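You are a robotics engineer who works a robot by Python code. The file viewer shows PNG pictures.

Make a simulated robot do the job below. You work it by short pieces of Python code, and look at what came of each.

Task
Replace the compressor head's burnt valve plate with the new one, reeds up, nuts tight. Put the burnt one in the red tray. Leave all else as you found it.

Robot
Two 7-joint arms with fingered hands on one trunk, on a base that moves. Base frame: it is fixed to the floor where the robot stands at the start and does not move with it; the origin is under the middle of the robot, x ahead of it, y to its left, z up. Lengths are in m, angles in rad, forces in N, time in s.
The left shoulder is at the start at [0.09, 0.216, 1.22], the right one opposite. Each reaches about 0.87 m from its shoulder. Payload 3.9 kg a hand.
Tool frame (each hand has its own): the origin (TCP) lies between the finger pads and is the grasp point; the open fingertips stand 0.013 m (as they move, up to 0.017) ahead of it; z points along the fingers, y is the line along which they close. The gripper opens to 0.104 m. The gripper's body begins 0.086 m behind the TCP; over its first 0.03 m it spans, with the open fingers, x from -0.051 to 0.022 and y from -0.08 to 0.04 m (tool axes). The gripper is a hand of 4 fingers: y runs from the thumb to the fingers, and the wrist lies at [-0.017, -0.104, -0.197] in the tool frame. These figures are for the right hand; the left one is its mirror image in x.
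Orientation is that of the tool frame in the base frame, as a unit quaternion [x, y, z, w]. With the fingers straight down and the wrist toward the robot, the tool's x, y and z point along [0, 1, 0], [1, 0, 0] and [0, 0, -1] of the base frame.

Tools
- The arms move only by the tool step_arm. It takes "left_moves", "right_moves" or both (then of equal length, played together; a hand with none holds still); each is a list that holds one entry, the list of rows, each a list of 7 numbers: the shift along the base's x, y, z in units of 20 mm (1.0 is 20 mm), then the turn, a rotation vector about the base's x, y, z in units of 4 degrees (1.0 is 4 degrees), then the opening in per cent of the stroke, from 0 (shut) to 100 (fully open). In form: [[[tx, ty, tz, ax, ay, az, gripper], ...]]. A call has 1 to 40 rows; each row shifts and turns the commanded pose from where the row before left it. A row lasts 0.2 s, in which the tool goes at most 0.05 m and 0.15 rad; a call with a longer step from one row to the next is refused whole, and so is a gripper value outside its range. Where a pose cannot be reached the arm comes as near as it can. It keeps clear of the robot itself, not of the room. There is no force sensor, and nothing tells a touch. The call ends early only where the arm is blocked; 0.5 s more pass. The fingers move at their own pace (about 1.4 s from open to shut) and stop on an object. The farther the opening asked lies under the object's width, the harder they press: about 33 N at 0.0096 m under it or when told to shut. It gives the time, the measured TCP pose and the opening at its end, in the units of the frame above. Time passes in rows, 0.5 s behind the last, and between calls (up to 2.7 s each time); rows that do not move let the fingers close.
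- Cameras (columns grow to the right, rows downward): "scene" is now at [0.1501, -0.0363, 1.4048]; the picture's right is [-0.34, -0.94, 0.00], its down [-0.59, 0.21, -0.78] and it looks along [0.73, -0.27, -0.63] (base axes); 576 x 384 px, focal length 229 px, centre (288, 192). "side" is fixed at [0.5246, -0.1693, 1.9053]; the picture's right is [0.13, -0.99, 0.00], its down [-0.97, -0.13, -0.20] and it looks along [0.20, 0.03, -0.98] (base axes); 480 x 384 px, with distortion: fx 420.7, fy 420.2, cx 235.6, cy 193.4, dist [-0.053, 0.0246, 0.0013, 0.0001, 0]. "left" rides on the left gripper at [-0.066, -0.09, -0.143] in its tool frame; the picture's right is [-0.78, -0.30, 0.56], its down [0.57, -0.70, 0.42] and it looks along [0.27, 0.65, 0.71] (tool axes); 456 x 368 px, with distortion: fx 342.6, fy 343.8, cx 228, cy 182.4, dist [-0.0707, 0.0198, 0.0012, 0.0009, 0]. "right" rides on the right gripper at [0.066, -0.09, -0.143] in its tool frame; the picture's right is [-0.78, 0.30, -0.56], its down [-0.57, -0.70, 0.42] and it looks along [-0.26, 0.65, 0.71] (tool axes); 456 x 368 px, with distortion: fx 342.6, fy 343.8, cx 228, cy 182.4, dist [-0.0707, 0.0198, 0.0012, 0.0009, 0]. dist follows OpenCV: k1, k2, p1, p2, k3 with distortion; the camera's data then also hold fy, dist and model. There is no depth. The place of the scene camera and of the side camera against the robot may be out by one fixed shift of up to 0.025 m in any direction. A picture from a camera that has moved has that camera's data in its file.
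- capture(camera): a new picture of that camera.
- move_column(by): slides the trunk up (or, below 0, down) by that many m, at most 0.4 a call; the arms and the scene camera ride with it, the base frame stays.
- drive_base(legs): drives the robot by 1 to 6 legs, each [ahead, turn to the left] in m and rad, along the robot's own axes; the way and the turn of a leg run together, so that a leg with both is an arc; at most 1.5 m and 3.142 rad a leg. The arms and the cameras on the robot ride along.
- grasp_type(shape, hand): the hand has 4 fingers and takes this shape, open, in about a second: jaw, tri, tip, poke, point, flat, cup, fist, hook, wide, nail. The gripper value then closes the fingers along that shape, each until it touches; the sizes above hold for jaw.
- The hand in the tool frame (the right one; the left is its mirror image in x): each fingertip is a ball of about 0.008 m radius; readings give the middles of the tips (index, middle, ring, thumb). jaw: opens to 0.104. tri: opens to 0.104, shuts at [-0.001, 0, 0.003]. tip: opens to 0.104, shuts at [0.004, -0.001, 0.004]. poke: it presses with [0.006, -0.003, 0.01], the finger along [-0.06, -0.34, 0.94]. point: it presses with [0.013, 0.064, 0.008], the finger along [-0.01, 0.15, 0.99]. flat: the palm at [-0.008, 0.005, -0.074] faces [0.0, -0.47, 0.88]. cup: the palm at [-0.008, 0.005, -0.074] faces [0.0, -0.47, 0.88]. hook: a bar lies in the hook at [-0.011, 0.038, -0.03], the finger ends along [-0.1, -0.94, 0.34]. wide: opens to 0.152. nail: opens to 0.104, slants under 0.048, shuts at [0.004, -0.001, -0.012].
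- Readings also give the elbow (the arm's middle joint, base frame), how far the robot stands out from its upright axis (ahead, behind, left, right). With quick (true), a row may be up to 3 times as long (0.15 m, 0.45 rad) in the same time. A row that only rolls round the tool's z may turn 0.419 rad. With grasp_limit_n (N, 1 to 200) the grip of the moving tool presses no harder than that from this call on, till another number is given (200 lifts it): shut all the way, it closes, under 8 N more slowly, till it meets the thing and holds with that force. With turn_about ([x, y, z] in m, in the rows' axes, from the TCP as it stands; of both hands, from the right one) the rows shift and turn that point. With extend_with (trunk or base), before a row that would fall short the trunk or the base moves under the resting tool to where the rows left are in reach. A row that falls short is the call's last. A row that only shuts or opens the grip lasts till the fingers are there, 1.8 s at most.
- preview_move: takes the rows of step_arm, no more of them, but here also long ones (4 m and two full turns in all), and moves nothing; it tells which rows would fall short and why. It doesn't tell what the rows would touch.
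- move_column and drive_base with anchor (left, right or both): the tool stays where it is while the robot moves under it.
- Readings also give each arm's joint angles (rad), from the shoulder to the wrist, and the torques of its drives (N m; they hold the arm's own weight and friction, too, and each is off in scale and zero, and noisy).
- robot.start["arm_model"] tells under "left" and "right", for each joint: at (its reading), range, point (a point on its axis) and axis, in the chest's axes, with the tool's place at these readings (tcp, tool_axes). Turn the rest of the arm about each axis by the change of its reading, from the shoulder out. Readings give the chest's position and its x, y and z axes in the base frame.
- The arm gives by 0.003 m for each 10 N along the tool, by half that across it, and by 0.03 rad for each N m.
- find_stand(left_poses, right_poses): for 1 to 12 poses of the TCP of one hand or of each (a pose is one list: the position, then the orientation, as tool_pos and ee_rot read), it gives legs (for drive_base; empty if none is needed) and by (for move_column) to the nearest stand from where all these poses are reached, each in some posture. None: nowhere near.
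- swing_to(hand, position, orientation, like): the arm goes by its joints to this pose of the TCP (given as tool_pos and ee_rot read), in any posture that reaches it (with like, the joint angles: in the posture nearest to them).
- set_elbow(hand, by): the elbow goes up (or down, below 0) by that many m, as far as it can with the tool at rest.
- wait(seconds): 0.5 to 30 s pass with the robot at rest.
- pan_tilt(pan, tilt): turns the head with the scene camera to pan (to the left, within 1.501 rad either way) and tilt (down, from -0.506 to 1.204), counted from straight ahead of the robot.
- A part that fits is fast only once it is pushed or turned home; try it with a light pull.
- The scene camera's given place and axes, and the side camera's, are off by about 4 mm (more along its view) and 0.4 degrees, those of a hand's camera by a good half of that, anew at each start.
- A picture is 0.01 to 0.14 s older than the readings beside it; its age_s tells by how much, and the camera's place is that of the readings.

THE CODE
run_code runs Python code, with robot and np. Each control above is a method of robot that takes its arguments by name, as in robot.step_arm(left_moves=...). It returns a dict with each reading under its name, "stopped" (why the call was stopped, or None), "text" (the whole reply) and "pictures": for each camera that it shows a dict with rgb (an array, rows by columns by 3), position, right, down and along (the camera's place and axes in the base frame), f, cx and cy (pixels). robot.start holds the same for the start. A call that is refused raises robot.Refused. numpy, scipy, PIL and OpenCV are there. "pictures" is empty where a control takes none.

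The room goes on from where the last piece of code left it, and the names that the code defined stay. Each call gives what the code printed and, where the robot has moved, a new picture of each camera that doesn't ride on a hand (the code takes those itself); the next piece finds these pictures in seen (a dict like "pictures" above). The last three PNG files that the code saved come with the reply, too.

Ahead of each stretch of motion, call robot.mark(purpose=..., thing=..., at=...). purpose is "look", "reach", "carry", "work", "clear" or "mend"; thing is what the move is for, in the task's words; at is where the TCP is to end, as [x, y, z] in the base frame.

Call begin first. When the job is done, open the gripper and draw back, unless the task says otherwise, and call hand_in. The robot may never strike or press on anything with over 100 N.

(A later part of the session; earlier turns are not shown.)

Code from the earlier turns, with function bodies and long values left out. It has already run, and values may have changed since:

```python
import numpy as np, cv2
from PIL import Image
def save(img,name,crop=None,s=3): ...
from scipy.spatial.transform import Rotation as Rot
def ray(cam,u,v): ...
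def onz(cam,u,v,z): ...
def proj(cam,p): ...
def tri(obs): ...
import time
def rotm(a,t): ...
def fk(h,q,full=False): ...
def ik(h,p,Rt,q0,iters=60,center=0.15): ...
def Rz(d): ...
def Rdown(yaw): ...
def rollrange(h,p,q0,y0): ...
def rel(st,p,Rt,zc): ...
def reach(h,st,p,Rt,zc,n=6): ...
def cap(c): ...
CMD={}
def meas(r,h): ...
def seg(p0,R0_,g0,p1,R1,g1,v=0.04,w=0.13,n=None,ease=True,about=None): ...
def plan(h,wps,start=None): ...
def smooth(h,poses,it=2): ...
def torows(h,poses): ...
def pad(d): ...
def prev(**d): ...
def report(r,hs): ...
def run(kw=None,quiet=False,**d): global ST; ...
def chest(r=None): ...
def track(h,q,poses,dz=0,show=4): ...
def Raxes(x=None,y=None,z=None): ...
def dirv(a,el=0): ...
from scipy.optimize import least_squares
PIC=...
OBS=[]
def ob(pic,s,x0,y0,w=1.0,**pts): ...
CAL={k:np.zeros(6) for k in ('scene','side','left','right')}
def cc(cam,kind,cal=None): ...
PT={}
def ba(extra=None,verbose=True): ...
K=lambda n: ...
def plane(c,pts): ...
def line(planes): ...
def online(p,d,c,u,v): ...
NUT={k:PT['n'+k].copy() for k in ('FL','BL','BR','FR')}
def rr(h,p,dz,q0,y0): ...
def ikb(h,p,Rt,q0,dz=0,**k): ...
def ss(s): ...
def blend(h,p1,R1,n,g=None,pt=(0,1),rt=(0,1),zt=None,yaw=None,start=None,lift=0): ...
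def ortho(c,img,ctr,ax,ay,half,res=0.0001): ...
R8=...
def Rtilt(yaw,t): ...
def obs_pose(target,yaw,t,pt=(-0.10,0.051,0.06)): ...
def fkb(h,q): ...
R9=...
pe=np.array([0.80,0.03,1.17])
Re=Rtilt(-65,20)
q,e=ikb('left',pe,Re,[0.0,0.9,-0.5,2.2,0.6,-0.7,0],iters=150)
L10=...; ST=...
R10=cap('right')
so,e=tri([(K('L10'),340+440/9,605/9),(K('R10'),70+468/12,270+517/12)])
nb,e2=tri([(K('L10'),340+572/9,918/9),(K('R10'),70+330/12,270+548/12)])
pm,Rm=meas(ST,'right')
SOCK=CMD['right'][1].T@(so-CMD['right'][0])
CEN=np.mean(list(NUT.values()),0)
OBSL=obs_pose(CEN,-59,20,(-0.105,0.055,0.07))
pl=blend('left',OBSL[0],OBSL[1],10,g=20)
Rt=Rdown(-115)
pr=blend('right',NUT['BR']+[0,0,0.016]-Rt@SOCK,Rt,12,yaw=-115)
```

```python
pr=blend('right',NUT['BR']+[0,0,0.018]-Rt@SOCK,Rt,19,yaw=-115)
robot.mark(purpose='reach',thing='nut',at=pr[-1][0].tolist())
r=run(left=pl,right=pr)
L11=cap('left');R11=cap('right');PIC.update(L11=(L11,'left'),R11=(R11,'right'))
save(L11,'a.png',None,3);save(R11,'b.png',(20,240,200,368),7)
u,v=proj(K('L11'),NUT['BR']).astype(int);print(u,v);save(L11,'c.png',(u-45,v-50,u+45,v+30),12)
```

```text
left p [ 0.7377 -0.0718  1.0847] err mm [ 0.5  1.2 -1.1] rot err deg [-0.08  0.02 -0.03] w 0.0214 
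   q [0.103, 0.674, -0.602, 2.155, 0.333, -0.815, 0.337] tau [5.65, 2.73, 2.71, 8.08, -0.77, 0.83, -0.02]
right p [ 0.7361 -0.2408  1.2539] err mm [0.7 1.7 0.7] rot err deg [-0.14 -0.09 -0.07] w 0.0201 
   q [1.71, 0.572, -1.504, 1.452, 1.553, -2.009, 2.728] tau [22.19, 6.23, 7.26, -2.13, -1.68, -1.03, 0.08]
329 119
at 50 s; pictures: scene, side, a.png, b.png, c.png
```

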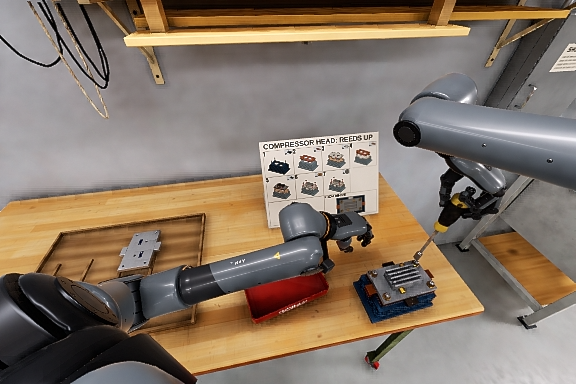

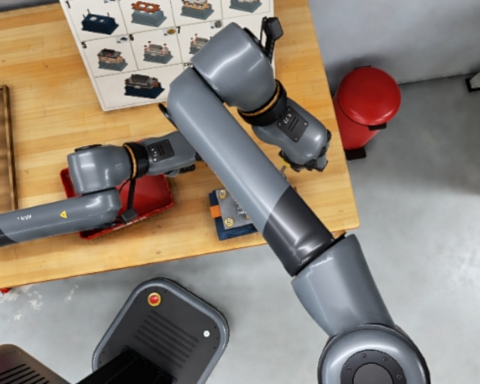

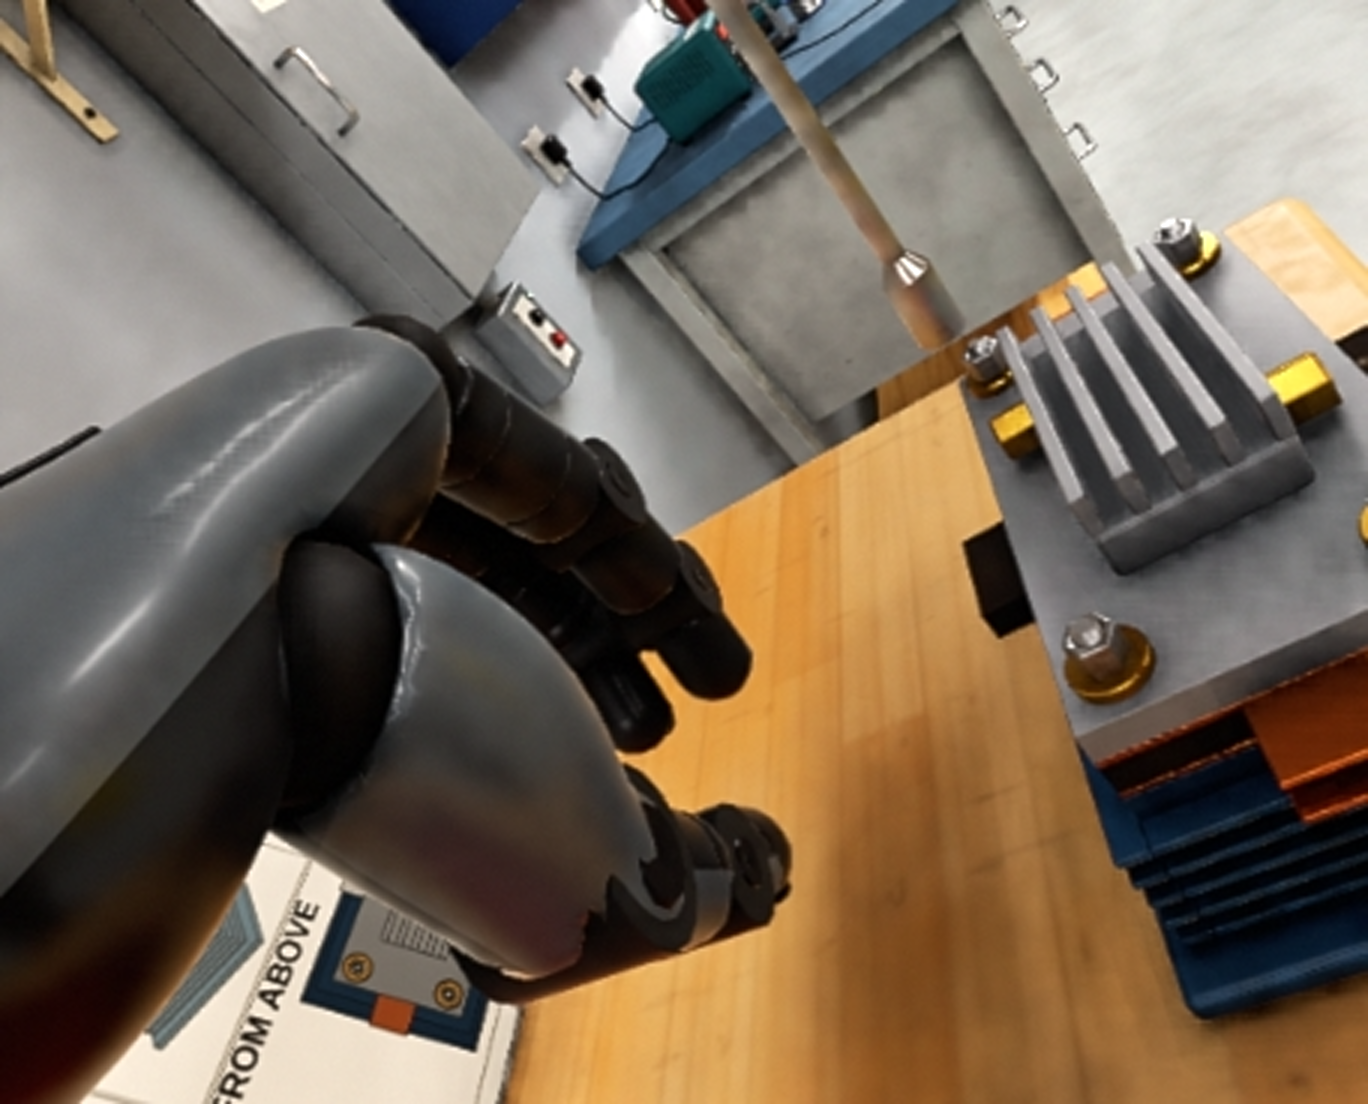

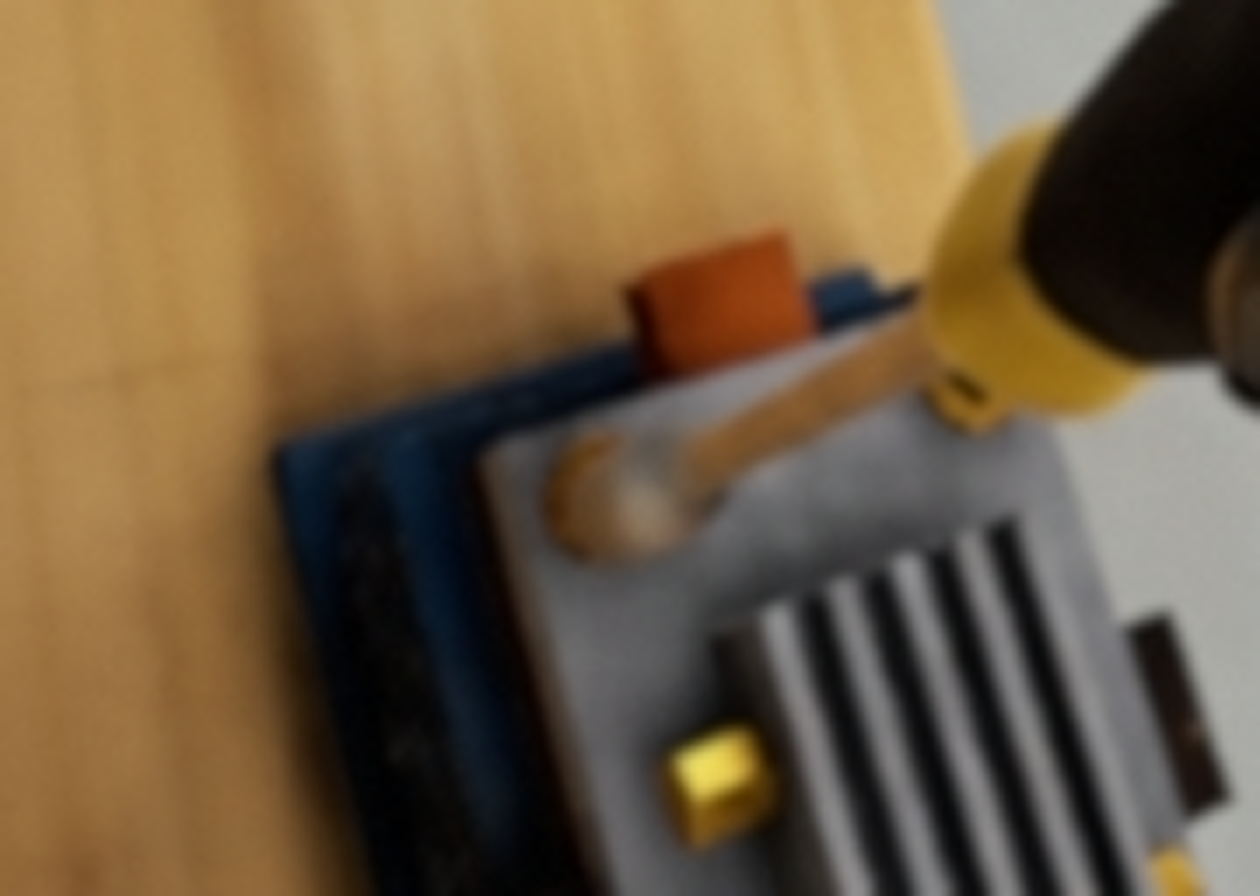

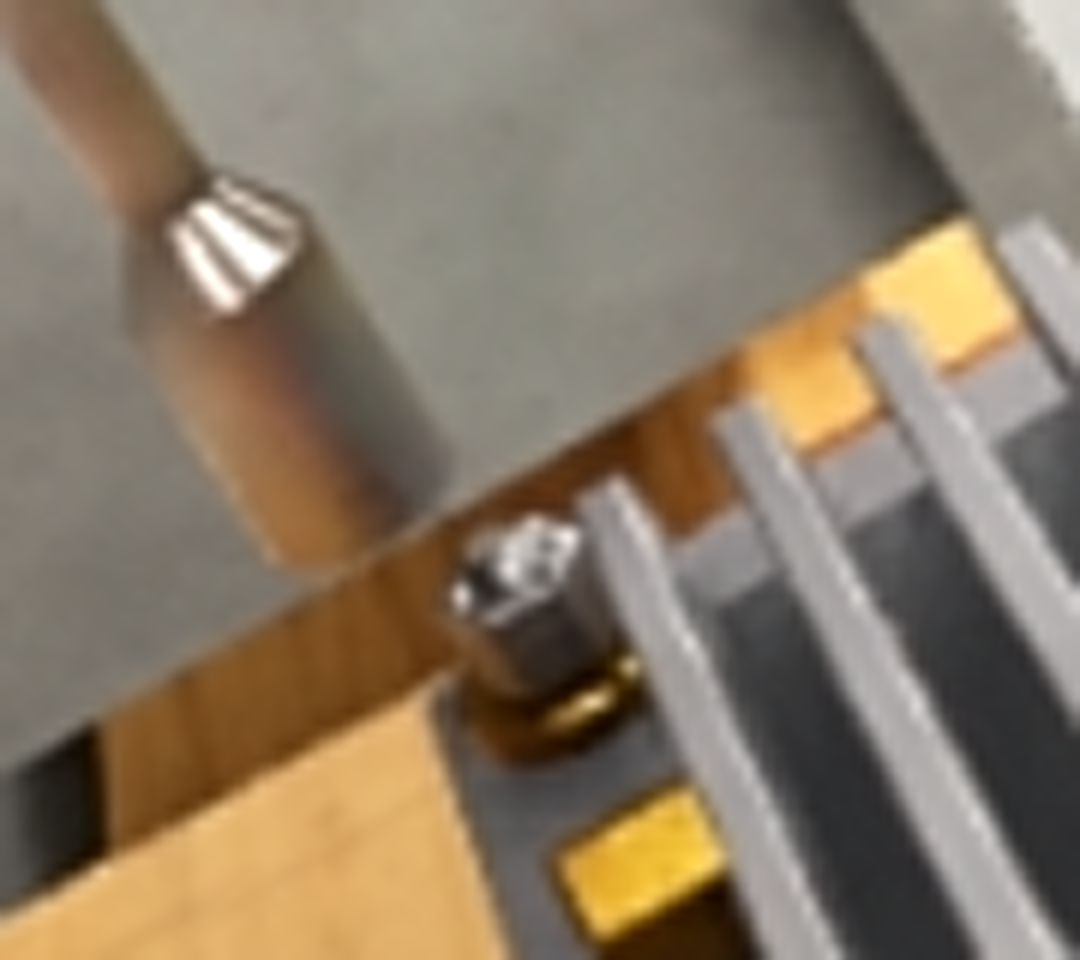

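```python
def gsave(img,name,crop,s,step=10,marks=None):
    a=img['rgb'][crop[1]:crop[3],crop[0]:crop[2]]
    a=np.ascontiguousarray(cv2.resize(a,None,fx=s,fy=s,interpolation=cv2.INTER_CUBIC))
    for m in (marks or []):
        m=np.atleast_2d(m);pts=np.round((m-np.array(crop[:2]))*s).astype(int)
        if len(pts)==1: cv2.drawMarker(a,tuple(pts[0].tolist()),(0,255,0),cv2.MARKER_CROSS,12,1)
        else: cv2.polylines(a,[pts.reshape(-1,1,2)],False,(0,255,0),1)
    Image.fromarray(a).save(name)
gsave(L11,'a.png',(310,60,456,160),9);gsave(L11,'b.png',(315,165,456,285),9);gsave(R10,'c.png',(0,270,140,368),9)
```

```text
at 50 s; pictures: a.png, b.png, c.png
```

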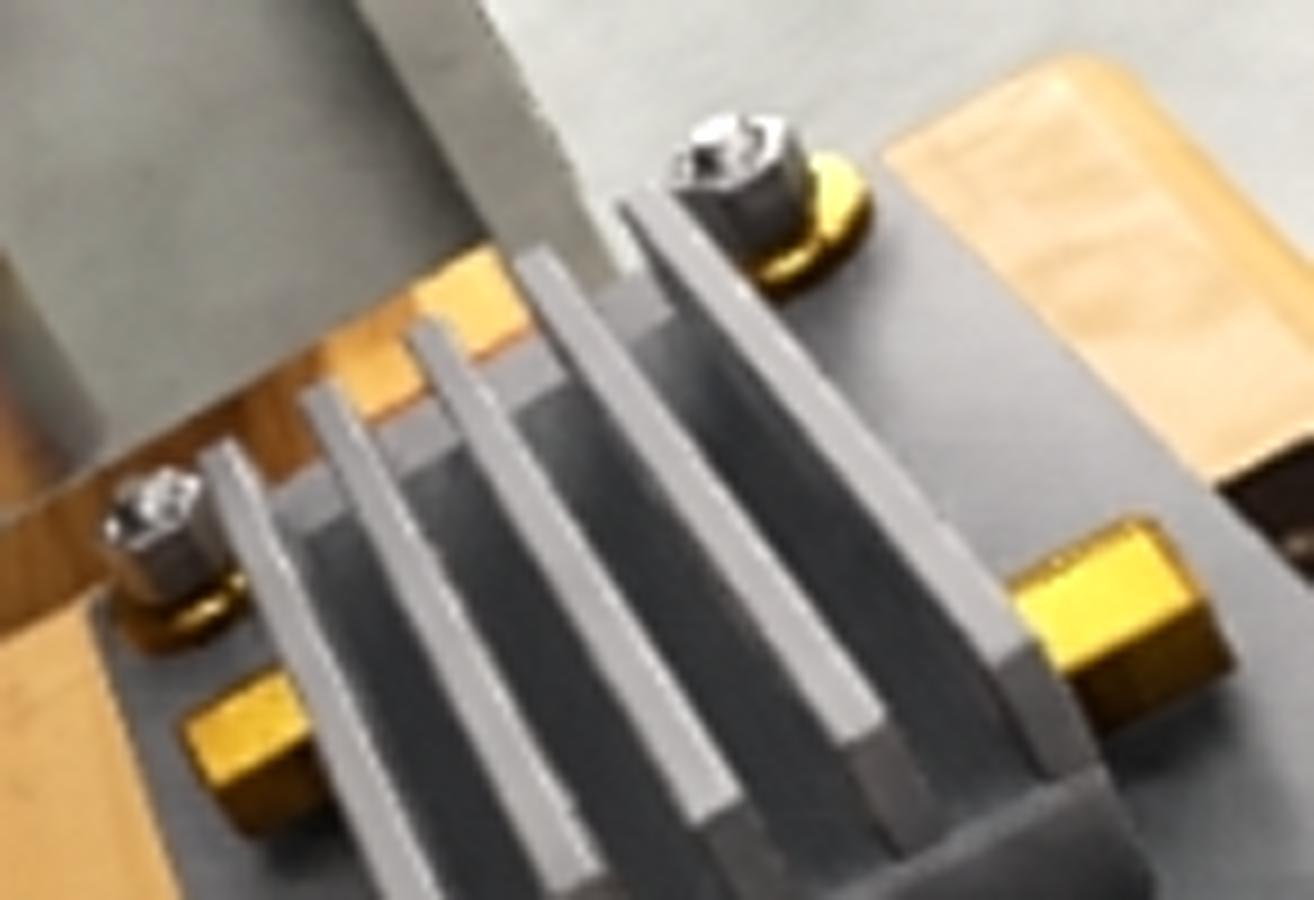

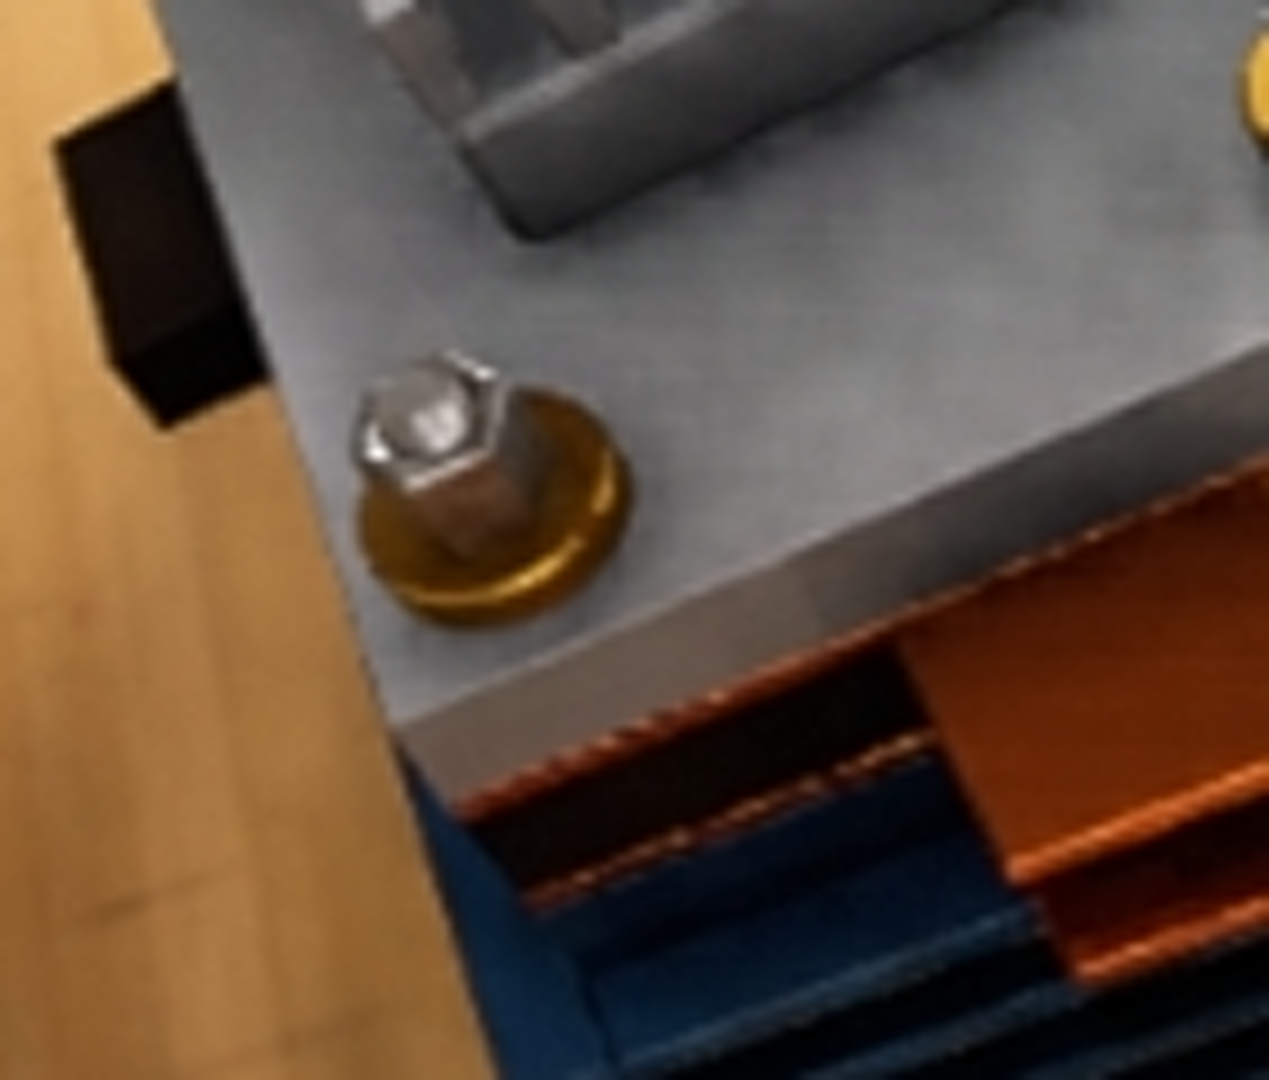

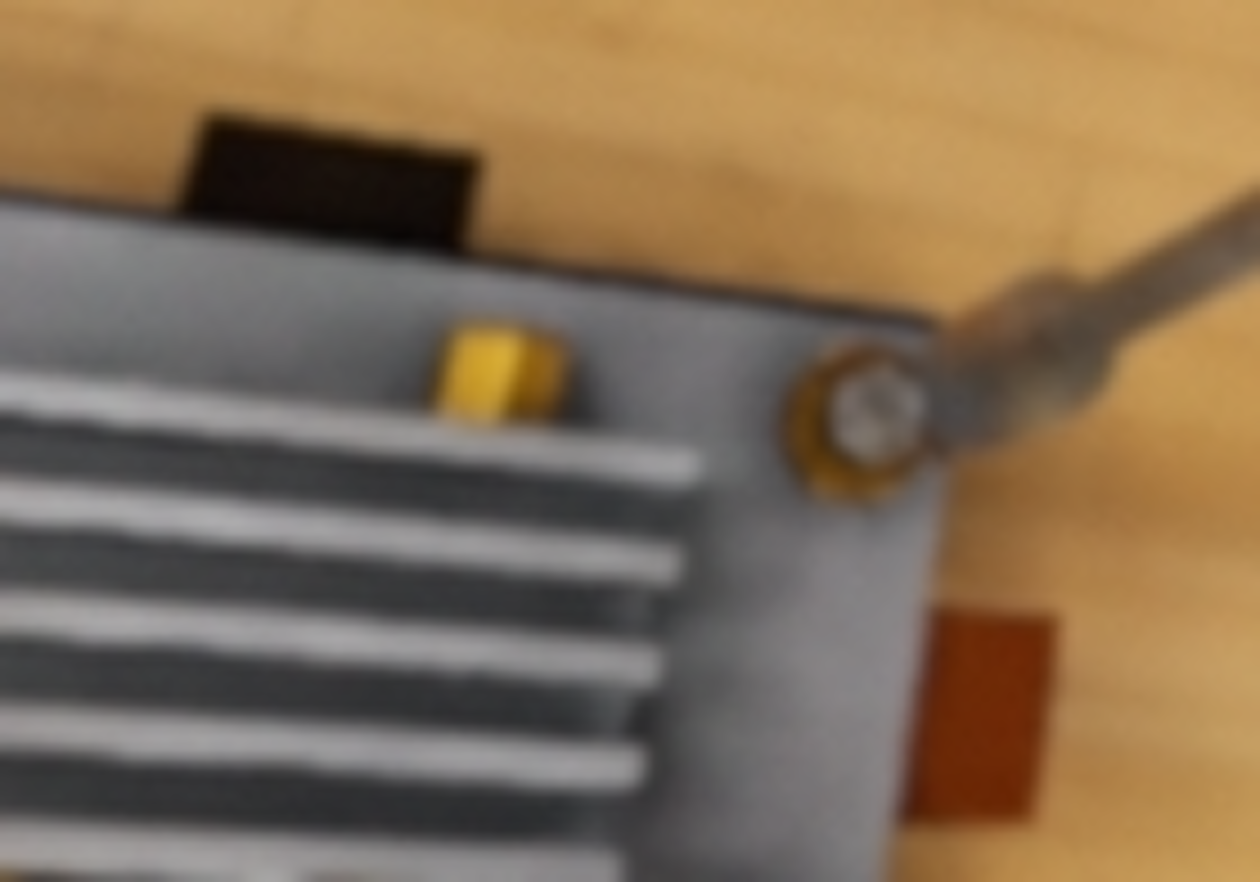

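```python
ob('R10',9,0,270,1.2,f1R=(700,467),f2R=(682,566),f3R=(661,667),f4R=(643,767),f5R=(622,868),nBR=(878,410),tBL=(205,112),tBR=(482,153),gRB=(1060,614),gRF=(1033,822))
ob('L11',9,310,60,1.5,f1R=(217,447),f2R=(318,387),f3R=(424,322),f4R=(531,256),f5R=(640,192),nBR=(153,505),nFR=(730,150),cBR=(90,603),gRF=(490,238))
ob('L11',9,315,165,1.5,nBL=(430,420),cBL=(395,728),tBR=(52,143),tBL=(108,362))
ob('L10',9,340,0,1.5,f1R=(688,855),f2R=(763,803),f3R=(843,752),f4R=(923,700),nBR=(573,920),cBR=(485,1015))
ob('R11',7,20,240,1.2,f1R=(775,603),f2R=(843,580),f3R=(906,556),f4R=(968,533),cBR=(482,452),gRF=(787,228))
ob('R9',3,0,0,0.7,bBR=(443,514),bTR=(718,10));ob('R8',3,0,0,0.7,bTL=(940,226),trF=(476,152));PIC['R8']=(R8,'right')
ob('L10',9,340,0,1.5,s10=(440,605));ob('R10',12,70,270,1.0,s10=(468,517));ob('L11',12,284,69,1.5,s11=(367,516));ob('R11',12,70,270,0.7,s11=(462,512))
PCOR={}
def camA(c): return np.array([c['right'],c['down'],c['along']]).T
def ba(extra=None,verbose=True,single=()):
    names=sorted({o[1] for o in OBS if sum(1 for p in OBS if p[1]==o[1])>1});obs=[o for o in OBS if o[1] in names]
    pics=sorted({o[0] for o in obs});kinds=list(CAL);npic=len(pics)
    x0=np.r_[np.concatenate([CAL[k] for k in kinds]),np.concatenate([PCOR.get(p,np.zeros(6)) for p in pics]),np.concatenate([PT[n] if n in PT else tri([(cc(*PIC[o[0]]),o[2],o[3]) for o in obs if o[1]==n])[0] for n in names])]
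    ix={n:i for i,n in enumerate(names)};G={}
    for p in pics:
        g=[o for o in obs if o[0]==p];cam=PIC[p][0];U,_,Vt=np.linalg.svd(camA(cam))
        G[p]=(g,[ix[o[1]] for o in g],np.array([[o[2],o[3]] for o in g]),np.array([o[4] for o in g])[:,None]/0.6,U@Vt,{k:v for k,v in cam.items() if k!='rgb'})
    def f(x,det=False):
        cal=x[:24].reshape(4,6);dp=x[24:24+6*npic].reshape(-1,6);X=x[24+6*npic:].reshape(-1,3);res=[];dd=[];cs={}
        Rk=Rot.from_rotvec(cal[:,3:]).as_matrix();Rp=Rot.from_rotvec(dp[:,3:]).as_matrix()
        for j,p in enumerate(pics):
            g,ii,uv,w,A,cam=G[p];k=kinds.index(PIC[p][1]);c=dict(cam);c['position']=cam['position']+A@cal[k,:3]+dp[j,:3]
            c['right'],c['down'],c['along']=(Rp[j]@A@Rk[k]).T;cs[p]=c
            e=np.atleast_2d(proj(c,X[ii]))-uv;res.append((e*w).ravel())
            if det: dd+=[(p,o[1],np.round(ee,1).tolist()) for o,ee in zip(g,e) if np.linalg.norm(ee)>1.2]
        for i,k in enumerate(kinds):
            big=k in('scene','side');res.append(cal[i,:3]/(0.012 if big else 0.002));res.append(cal[i,3:]/(0.006 if big else 0.0035))
        res.append(dp[:,:3].ravel()/0.0008);res.append(dp[:,3:].ravel()/0.002)
        if extra: res.append(np.concatenate([np.ravel(z) for z in extra({n:X[ix[n]] for n in names},cs)]))
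        return (cal,X,dd,dp) if det else np.concatenate(res)
    s=least_squares(f,x0,loss='soft_l1',x_scale=0.003,max_nfev=40);cal,X,dd,dp=f(s.x,True)
    for i,k in enumerate(kinds): CAL[k]=cal[i].copy()
    for n in names: PT[n]=X[ix[n]].copy()
    for j,p in enumerate(pics): PCOR[p]=dp[j].copy()
    if verbose:
        for k in kinds: print(k,np.round(CAL[k][:3]*1e3,1),np.round(np.degrees(CAL[k][3:]),2))
        print('outliers',dd)
def K(n):
    c=cc(*PIC[n])
    if n in PCOR:
        c['position']=c['position']+PCOR[n][:3];c['right'],c['down'],c['along']=(Rot.from_rotvec(PCOR[n][3:]).as_matrix()@camA(c)).T
    return c
def rect(X,a,b,c,d,s=0.0002):
    A,B,Cc,D=X[a],X[b],X[c],X[d]
    return np.r_[A+Cc-B-D,A[2]-B[2],A[2]-D[2],np.linalg.norm(A-Cc)-np.linalg.norm(B-D)]/s
def ex(X,cs):
    inc=lambda p,n:camA(cs[p]).T@(X[n]-cs[p]['position'])
    return [rect(X,'nFL','nBL','nBR','nFR'),rect(X,'cFL','cBL','cBR','cFR'),(inc('R10','s10')-inc('R11','s11'))/0.0004,
      (sum(X['n'+k]-X['c'+k] for k in NUT)[:2]/4)/0.0005,[(X[f'f{i}R'][2]-X['f1R'][2])/0.0002 for i in (2,3,4,5)],(X['bBL'][2]-X['bBR'][2])/0.0003,(X['bTL'][2]-X['bTR'][2])/0.0003,(X['trF'][2]-X['trN'][2])/0.001]
t=time.time();ba(ex);print(time.time()-t)
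print({n:np.round(v,4).tolist() for n,v in PT.items() if n[0] in 'ncfsg' or n in('tBL','tBR','tc')})
print({p:np.round(PCOR[p]*1e3,1).tolist() for p in ('L10','L11','R10','R11')})
print('sock cmd frame',CMD['right'][1].T@(PT['s11']-CMD['right'][0]),Rdown(0).T@(PT['s10']-np.array([0.7368,-0.2393,1.2875])))
```

```text
scene [3.2 3.7 8.4] [-0.03 -0.05  0.02]
side [ 4.5  5.  11. ] [-0.13 -0.04 -0.05]
left [ 0.6 -1.4 -3.4] [ 0.01 -0.24 -0.15]
right [-0.6  1.1 -1.3] [-0.15 -0.04  0.13]
outliers [('C', 'trN', [-0.5, -2.7]), ('C2', 'cFL', [1.1, -1.0]), ('C2', 'cFR', [0.3, 2.5]), ('R10', 'gRF', [1.2, -2.0]), ('R11', 'cBR', [2.9, -0.4]), ('R11', 'gRF', [2.8, 0.1]), ('R7', 'pB', [-0.1, 3.1]), ('R7', 'rail2', [0.3, 1.2]), ('R7', 'rail1', [-0.1, 1.8]), ('R8', 'trF', [-0.0, 1.9])]
6.975544214248657
{'cBL': [0.6977, -0.1093, 1.0286], 'cBR': [0.7503, -0.2468, 1.0286], 'cFL': [0.6185, -0.1395, 1.0285], 'cFR': [0.6711, -0.2771, 1.0285], 'nBL': [0.6907, -0.124, 1.0416], 'nBR': [0.7348, -0.2398, 1.0415], 'nFL': [0.6348, -0.1453, 1.0416], 'nFR': [0.6788, -0.2611, 1.0416], 'tc': [0.6771, -0.4407, 0.9375], 'f1R': [0.7181, -0.2236, 1.0545], 'f2R': [0.7088, -0.227, 1.0545], 'f3R': [0.6994, -0.2305, 1.0545], 'f4R': [0.6901, -0.2341, 1.0545], 'f5R': [0.6809, -0.2375, 1.0544], 'gRF': [0.7082, -0.2815, 1.0312], 's10': [0.7311, -0.2398, 1.0892], 's11': [0.7395, -0.2354, 1.0527], 'tBL': [0.7335, -0.1576, 1.0176], 'tBR': [0.7445, -0.1865, 1.0174]}
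{'L10': [-0.2, 0.3, -0.3, 1.1, -0.1, -0.2], 'L11': [-0.6, 0.1, -0.2, 0.2, 0.6, 0.5], 'R10': [-0.7, -0.2, 0.9, -0.8, 0.9, 0.0], 'R11': [0.3, -0.1, -1.4, -0.3, -0.9, -0.3]}
sock cmd frame [ 0.0008 -0.0082  0.2004] [-0.0005 -0.0057  0.1983]
at 50 s; pictures: none, as the robot has not moved
```

```python
NUT={k:PT['n'+k].copy() for k in NUT};CEN=np.mean(list(NUT.values()),0)
SOCK=np.array([0.0005,-0.0078,0.200]);GRIP=np.array([-0.001,-0.002,0.004])
def drvR(yaw):
    d=(SOCK-GRIP)/np.linalg.norm(SOCK-GRIP);a=np.cross([0,0,1],d)
    return Rdown(yaw)@Rot.from_rotvec(a/np.linalg.norm(a)*np.arcsin(np.linalg.norm(a))).as_matrix().T
def drv(ps,yaw,g=0): Rm=drvR(yaw);return (np.array(ps)-Rm@SOCK,Rm,g)
def circ(c,r,n=40,a0=0): t=np.linspace(0,2*np.pi,n+1)+np.radians(a0);return np.array(c)+r*np.c_[np.cos(t),np.sin(t),0*t]
def upview(c,ctr,half=0.025,px=480,marks=(),hh=None):
    # picture resampled so that world-up is up, on a plane through ctr facing the camera
    w=np.array(ctr)-c['position'];w/=np.linalg.norm(w);ax=np.cross(w,[0,0,1]);ax/=np.linalg.norm(ax);ay=np.cross(w,ax)
    res=2*half/px;hh=hh or half;py=int(2*hh/res)
    X,Y=np.meshgrid((np.arange(px)+0.5)*res-half,(np.arange(py)+0.5)*res-hh);Pw=ctr+X.reshape(-1,1)*ax+Y.reshape(-1,1)*ay
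    uv=proj(c,Pw).reshape(py,px,2).astype(np.float32)-0.5
    im=cv2.remap(c['rgb'],uv[...,0],uv[...,1],cv2.INTER_CUBIC)
    for m in marks:
        d=np.atleast_2d(m)-c['position'];q=d*((ctr-c['position'])@w/(d@w))[:,None]+c['position']-ctr
        pts=np.round(np.c_[(q@ax+half)/res,(q@ay+hh)/res]*16).astype(np.int32)
        cv2.polylines(im,[pts.reshape(-1,1,2)],False,(0,255,0),1,cv2.LINE_AA,4)
    return im
def topview(c,ctr,half=0.025,px=480,marks=(),hh=None,yaw=0):
    ax=dirv(yaw-90);ay=dirv(yaw+180);res=2*half/px;hh=hh or half;py=int(2*hh/res);ctr=np.array(ctr,float)
    X,Y=np.meshgrid((np.arange(px)+0.5)*res-half,(np.arange(py)+0.5)*res-hh);Pw=ctr+X.reshape(-1,1)*ax+Y.reshape(-1,1)*ay
    uv=proj(c,Pw).reshape(py,px,2).astype(np.float32)-0.5
    im=cv2.remap(c['rgb'],uv[...,0],uv[...,1],cv2.INTER_CUBIC)
    for m in marks:
        d=np.atleast_2d(m)-c['position'];q=d*((ctr[2]-c['position'][2])/d[:,2])[:,None]+c['position']-ctr
        pts=np.round(np.c_[(q@ax+half)/res,(q@ay+hh)/res]*16).astype(np.int32)
        cv2.polylines(im,[pts.reshape(-1,1,2)],False,(0,255,0),1,cv2.LINE_AA,4)
    return im
def mont(ims,name='a.png',cols=None):
    cols=cols or len(ims);H=max(i.shape[0] for i in ims);W=max(i.shape[1] for i in ims);rows=(len(ims)+cols-1)//cols
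    M=np.zeros((H*rows,W*cols,3),np.uint8)
    for k,i in enumerate(ims): M[k//cols*H:k//cols*H+i.shape[0],k%cols*W:k%cols*W+i.shape[1]]=i
    Image.fromarray(M).save(name)
def capc(k): return cc(cap(k),k)
ps=NUT['BR']+[0,0,0.003];p,Rm,g=drv(ps,-115)
r=run(right=plan('right',[dict(p=p,R=Rm,n=3,about=SOCK)]))
l=capc('left');rr_=capc('right')
mk=[circ(ps,0.008),circ(NUT['BR'],0.0058)]
mont([upview(l,NUT['BR'],marks=mk),topview(rr_,ps,marks=[circ(ps,0.008),np.array([PT['f1R'],PT['f5R']]),np.array([PT['cBL'],PT['cBR'],PT['cFR']])],yaw=21,half=0.035)])
```

```text
right p [ 0.7354 -0.2409  1.2454] err mm [0.5 1.1 0.7] rot err deg [-0.04  0.02 -0.07] w 0.0201 
   q [1.777, 0.546, -1.613, 1.426, 1.625, -1.957, 2.721] tau [23.13, 7.22, 6.81, -2.82, -1.5, -1.13, 0.08]
at 51 s; pictures: scene, side, a.png
```

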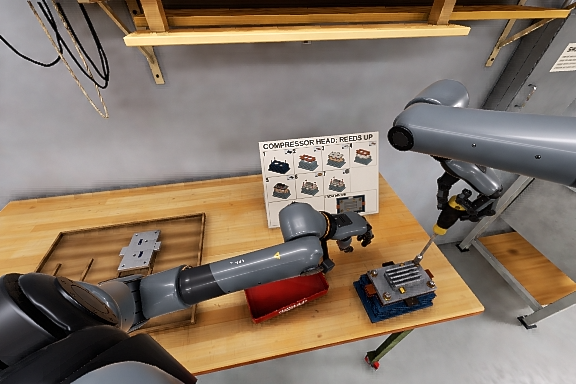

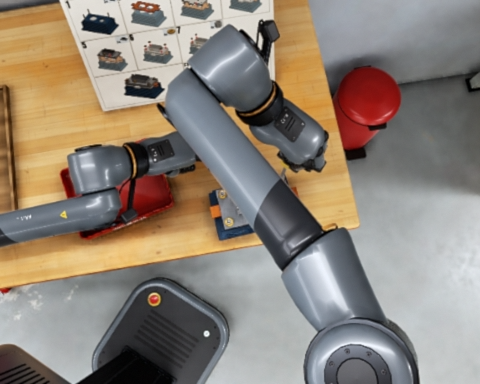

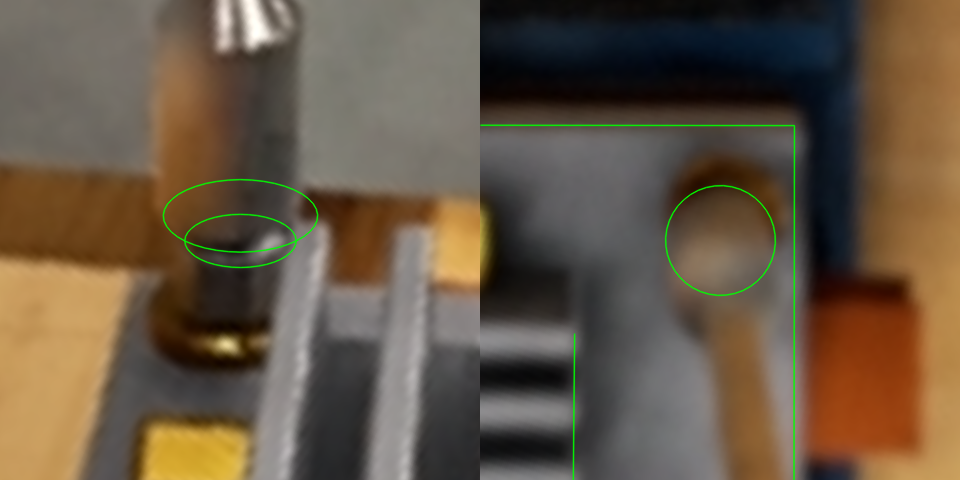

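```python
OFF=-0.0012*dirv(21)
robot.mark(purpose='work',thing='nut',at=drv(NUT['BR']+[0,0,-0.004],-115)[0].tolist())
pr=[drv(NUT['BR']+OFF+[0,0,z],-115) for z in (0.003,0.001,-0.0015,-0.004)]
r=run(right=pr);print(r['right_fingertips'])
def look(k,name='a.png',ps=None,px=400):
    l=capc('left');r_=capc('right');ps=CMD['right'][0]+CMD['right'][1]@SOCK
    im=[upview(l,NUT[k],marks=[circ(ps,0.0075),circ(ps+[0,0,0.0185],0.0075)],px=px),topview(r_,ps,marks=[circ(ps,0.0075)],yaw=21,half=0.03,px=px)]
    if name: mont(im,name)
    return im
look('BR');
```

```text
right p [ 0.7349 -0.2406  1.2414] err mm [1.1 1.8 3.7] rot err deg [-0.18 -0.07  0.04] w 0.0184 
   q [1.861, 0.532, -1.735, 1.429, 1.719, -1.869, 2.721] tau [19.38, 5.61, 5.4, -3.1, -0.61, -0.07, 0.01]
[[0.0079, 0.0172, 0.0037], [-0.0106, 0.0175, 0.0041], [-0.0294, -0.0043, -0.0653], [-0.0007, -0.0194, 0.0024]]
at 52 s; pictures: scene, side, a.png
```

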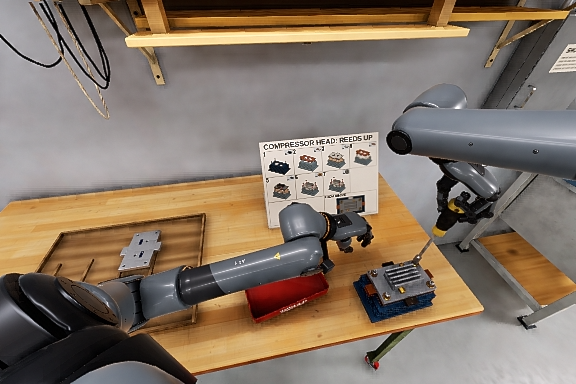

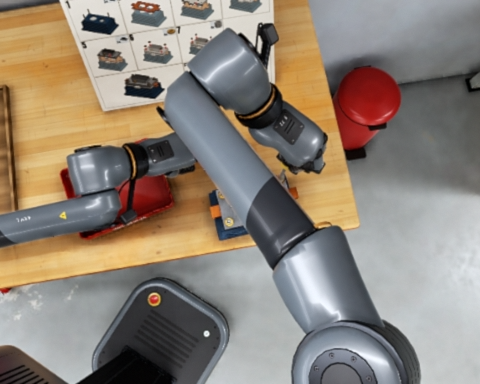

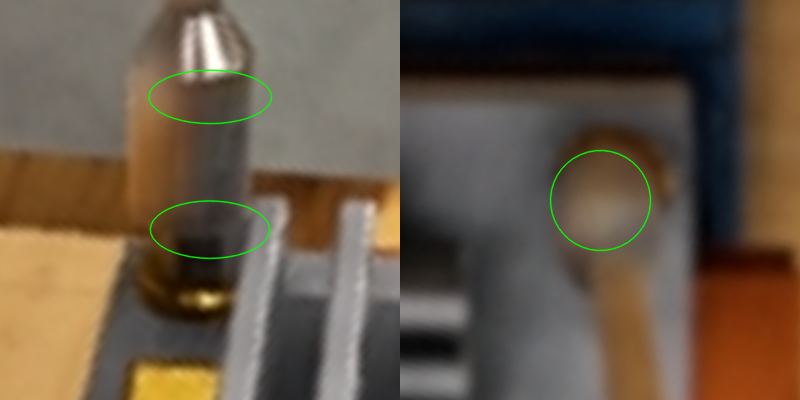

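```python
OFF=OFF-0.0008*dirv(21)-0.0015*dirv(111)
pr=[drv(NUT['BR']+OFF+[0,0,-0.003],y) for y in np.linspace(-115,-45,11)[1:]]
r=run(right=pr);print(r['right_fingertips'])
look('BR');
```

```text
right p [ 0.7355 -0.2408  1.2417] err mm [0.  1.8 3. ] rot err deg [-0.01 -0.24 -0.22] w 0.0184 
   q [1.909, 0.949, -1.864, 2.018, 1.143, -1.251, 1.929] tau [16.23, 4.48, 5.93, -2.5, -1.07, -0.01, 0.08]
[[0.0079, 0.0172, 0.0037], [-0.0116, 0.0173, 0.0043], [-0.0294, -0.0043, -0.0653], [-0.0001, -0.0191, 0.0019]]
at 54 s; pictures: scene, side, a.png
```

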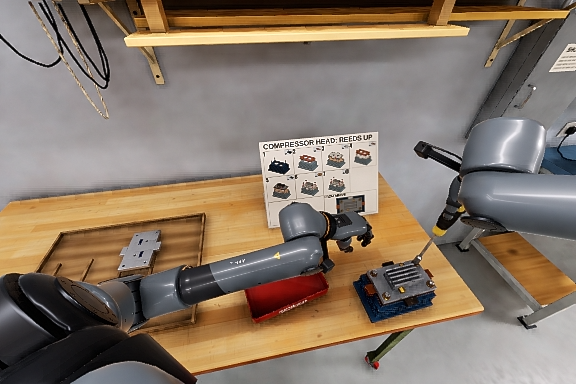

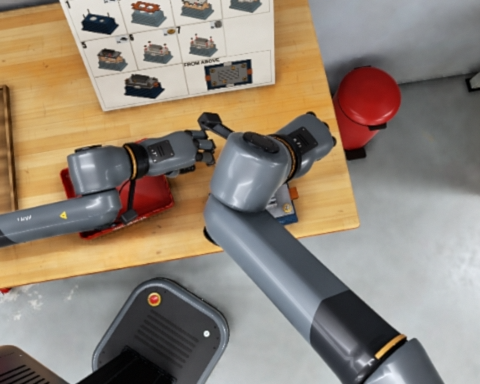

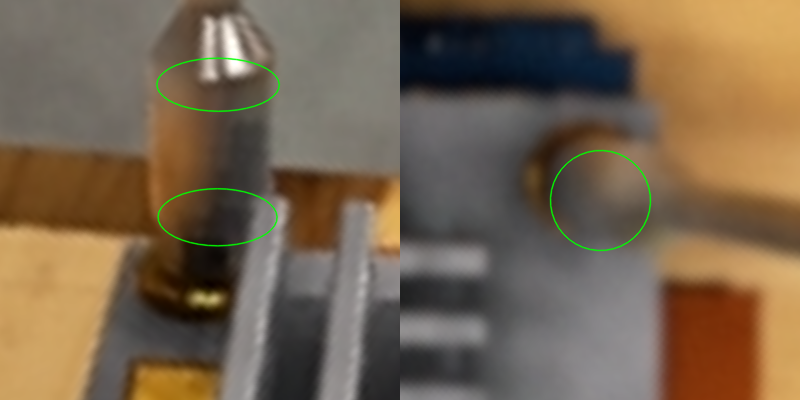

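```python
from scipy.ndimage import map_coordinates,gaussian_filter
def capn(k,n=4):
    cs=[cap(k) for _ in range(n)];c=cc(cs[0],k);c['rgb']=np.mean([x['rgb'].astype(float) for x in cs],0).round().astype(np.uint8);return c
Lc=capn('left');Rc_=capn('right')
TH=np.degrees(np.arctan2(*(NUT['BL']+NUT['BR']-NUT['FL']-NUT['FR'])[1::-1]));print(TH,CEN,np.linalg.norm(NUT['BL']-NUT['BR']),np.linalg.norm(NUT['BL']-NUT['FL']))
EU,EV=dirv(TH),dirv(TH+90)
def loc(p): return np.array([(p-CEN)@EU,(p-CEN)@EV,p[2]])
def W(u,v,z): return np.array([CEN[0],CEN[1],0])+u*EU+v*EV+[0,0,z]
for n in ('cBL','cBR','f1R','f2R','f3R','f5R','tBL','tBR'): print(n,loc(PT[n]))
mont([upview(Lc,NUT['BR']+[0,0,0.004],half=0.02,px=600),upview(K('L11'),NUT['BR']+[0,0,0.004],half=0.02,px=600)],'a.png')
mont([topview(Rc_,W(0.02,-0.05,1.0285),half=0.04,px=600,yaw=TH,marks=[np.array([W(0.0424,0,1.0285),W(0.0424,-0.0736,1.0285),W(-0.04,-0.0736,1.0285)]),circ(W(0.03,-0.062,1.0315),0.009)]),
      topview(K('R10'),W(0.02,-0.05,1.0285),half=0.04,px=600,yaw=TH,marks=[np.array([W(0.0424,0,1.0285),W(0.0424,-0.0736,1.0285),W(-0.04,-0.0736,1.0285)]),circ(W(0.03,-0.062,1.0315),0.009)])],'b.png')
```

```text
20.84309458598495 [ 0.6848 -0.1926  1.0416] 0.1239152979339503 0.05988892971192222
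cBL [0.0417 0.0732 1.0286]
cBR [ 0.042  -0.074   1.0286]
f1R [ 0.0201 -0.0408  1.0545]
f2R [ 0.0102 -0.0408  1.0545]
f3R [ 0.0001 -0.0407  1.0545]
f5R [-0.0196 -0.0406  1.0544]
tBL [0.058  0.0153 1.0176]
tBR [ 0.058  -0.0156  1.0174]
at 54 s; pictures: a.png, b.png
```

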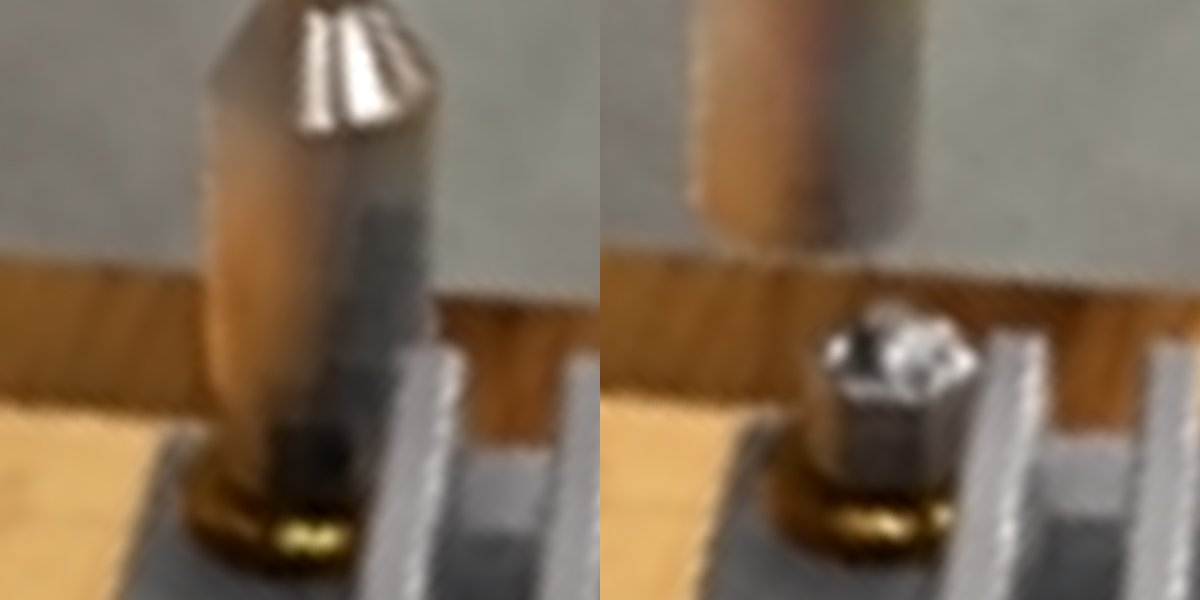

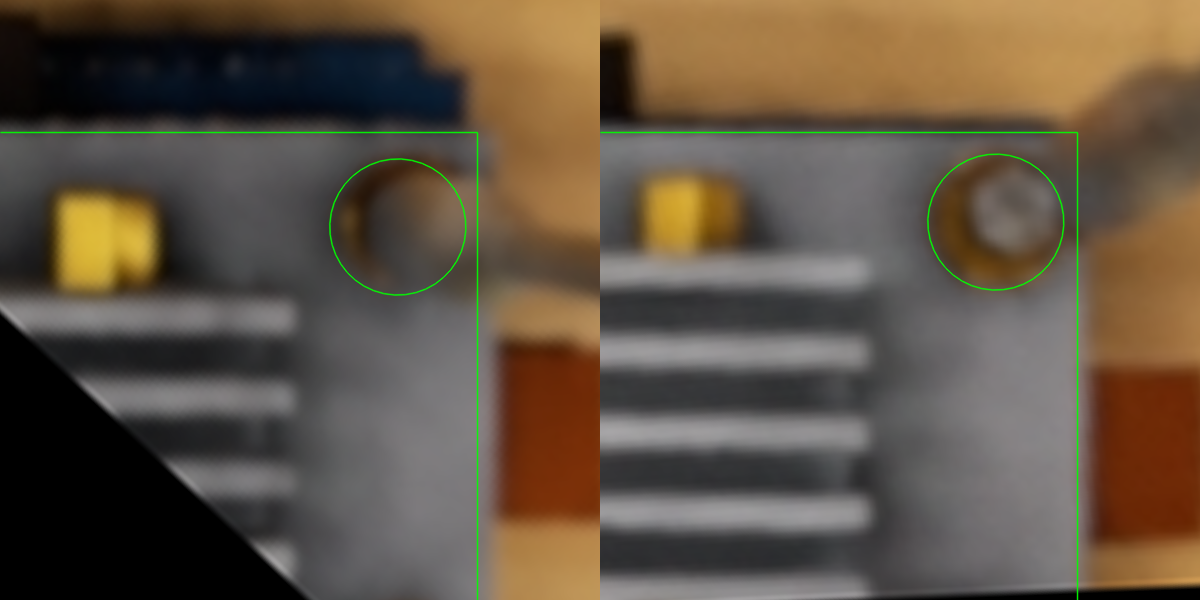

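```python
OFF=OFF+0.0010*dirv(21)
pr=[drv(NUT['BR']+OFF+[0,0,-0.003],y) for y in np.linspace(-45,45,13)[1:]]
r=run(right=pr);print(r['right_fingertips'])
Lc2=capn('left');Rc2=capn('right')
mont([upview(Lc2,NUT['BR']+[0,0,0.004],half=0.02,px=500),topview(Rc2,W(0.02,-0.05,1.0285),half=0.04,px=500,yaw=TH,marks=[np.array([W(0.0424,0,1.0285),W(0.0424,-0.0745,1.0285),W(-0.04,-0.0745,1.0285)]),circ(W(0.03,-0.062,1.0415),0.008)])])
```

```text
right p [ 0.7344 -0.2384  1.2427] err mm [-0.6  1.1  4. ] rot err deg [-0.1  -0.18  0.07] w 0.0183 
   q [1.688, 1.134, -1.592, 1.78, 2.093, -0.731, -0.421] tau [16.63, 3.69, 6.75, -2.39, -0.51, 0.08, 0.03]
[[0.0079, 0.0172, 0.0037], [-0.0116, 0.0173, 0.0043], [-0.0294, -0.0043, -0.0653], [0.0003, -0.0197, 0.0014]]
at 57 s; pictures: scene, side, a.png
```

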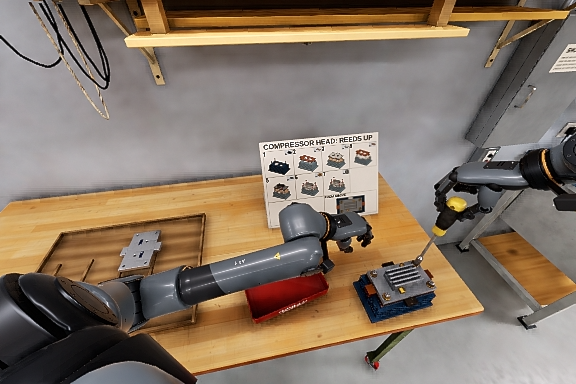

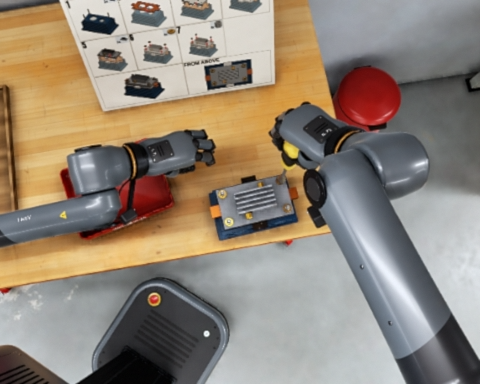

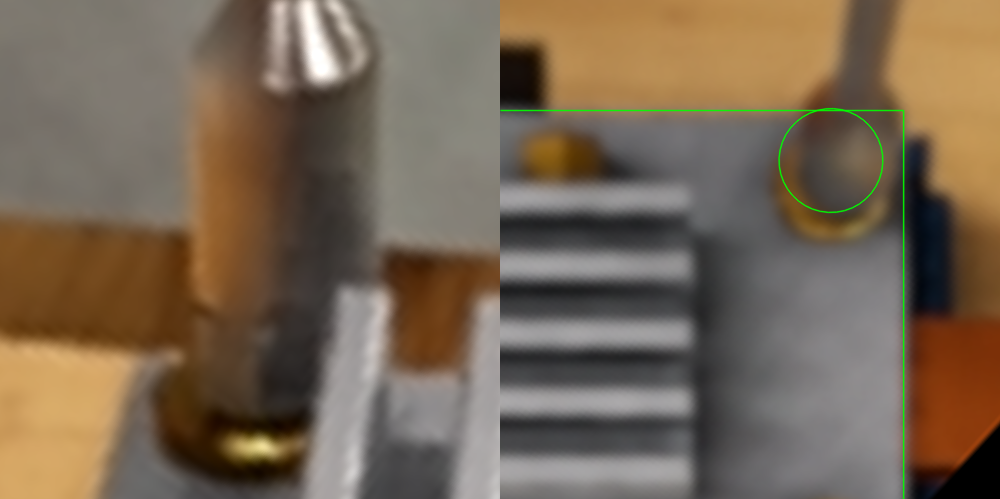

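```python
SOCK=np.array([0.0005,-0.0090,0.200]);OFF=np.zeros(3)
pr=[drv(NUT['BR']+[0,0,-0.0025],y) for y in np.linspace(45,120,11)[1:]]
pr+=[drv(NUT['BR']+[0,0,z],120) for z in (0.004,0.012)]
r=prev(right=pr)
if 'every row' in r['text']:
    r=run(right=pr);print(r['right_fingertips'])
    Lc3=capn('left');Rc3=capn('right');ps=CMD['right'][0]+CMD['right'][1]@SOCK
    mont([upview(Lc3,NUT['BR']+[0,0,0.004],half=0.02,px=500,marks=[circ(ps,0.0079)]),upview(K('L11'),NUT['BR']+[0,0,0.004],half=0.02,px=500),topview(Rc3,W(0.02,-0.05,1.0285),half=0.04,px=500,yaw=TH,marks=[np.array([W(0.0424,0,1.0285),W(0.0424,-0.0745,1.0285),W(-0.04,-0.0745,1.0285)]),circ(ps,0.008)])])
```

```text
every row is in reach
right fingertips at the last pose, as now bent (base frame): [[0.718, -0.227, 1.251], [0.734, -0.217, 1.251], [0.762, -0.228, 1.318], [0.743, -0.255, 1.252]]
right p [ 0.7343 -0.2375  1.2537] err mm [ 1.4  1.2 -0. ] rot err deg [ 0.02  0.25 -0.09] w 0.0177 
   q [1.595, 0.597, -1.276, 0.918, 2.32, -1.82, -1.768] tau [25.32, 6.87, 6.33, -1.06, 0.02, -0.49, 0.14]
[[0.0082, 0.0157, 0.0039], [-0.0116, 0.0173, 0.0043], [-0.0294, -0.0043, -0.0653], [0.0003, -0.0197, 0.0014]]
at 60 s; pictures: scene, side, a.png
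```

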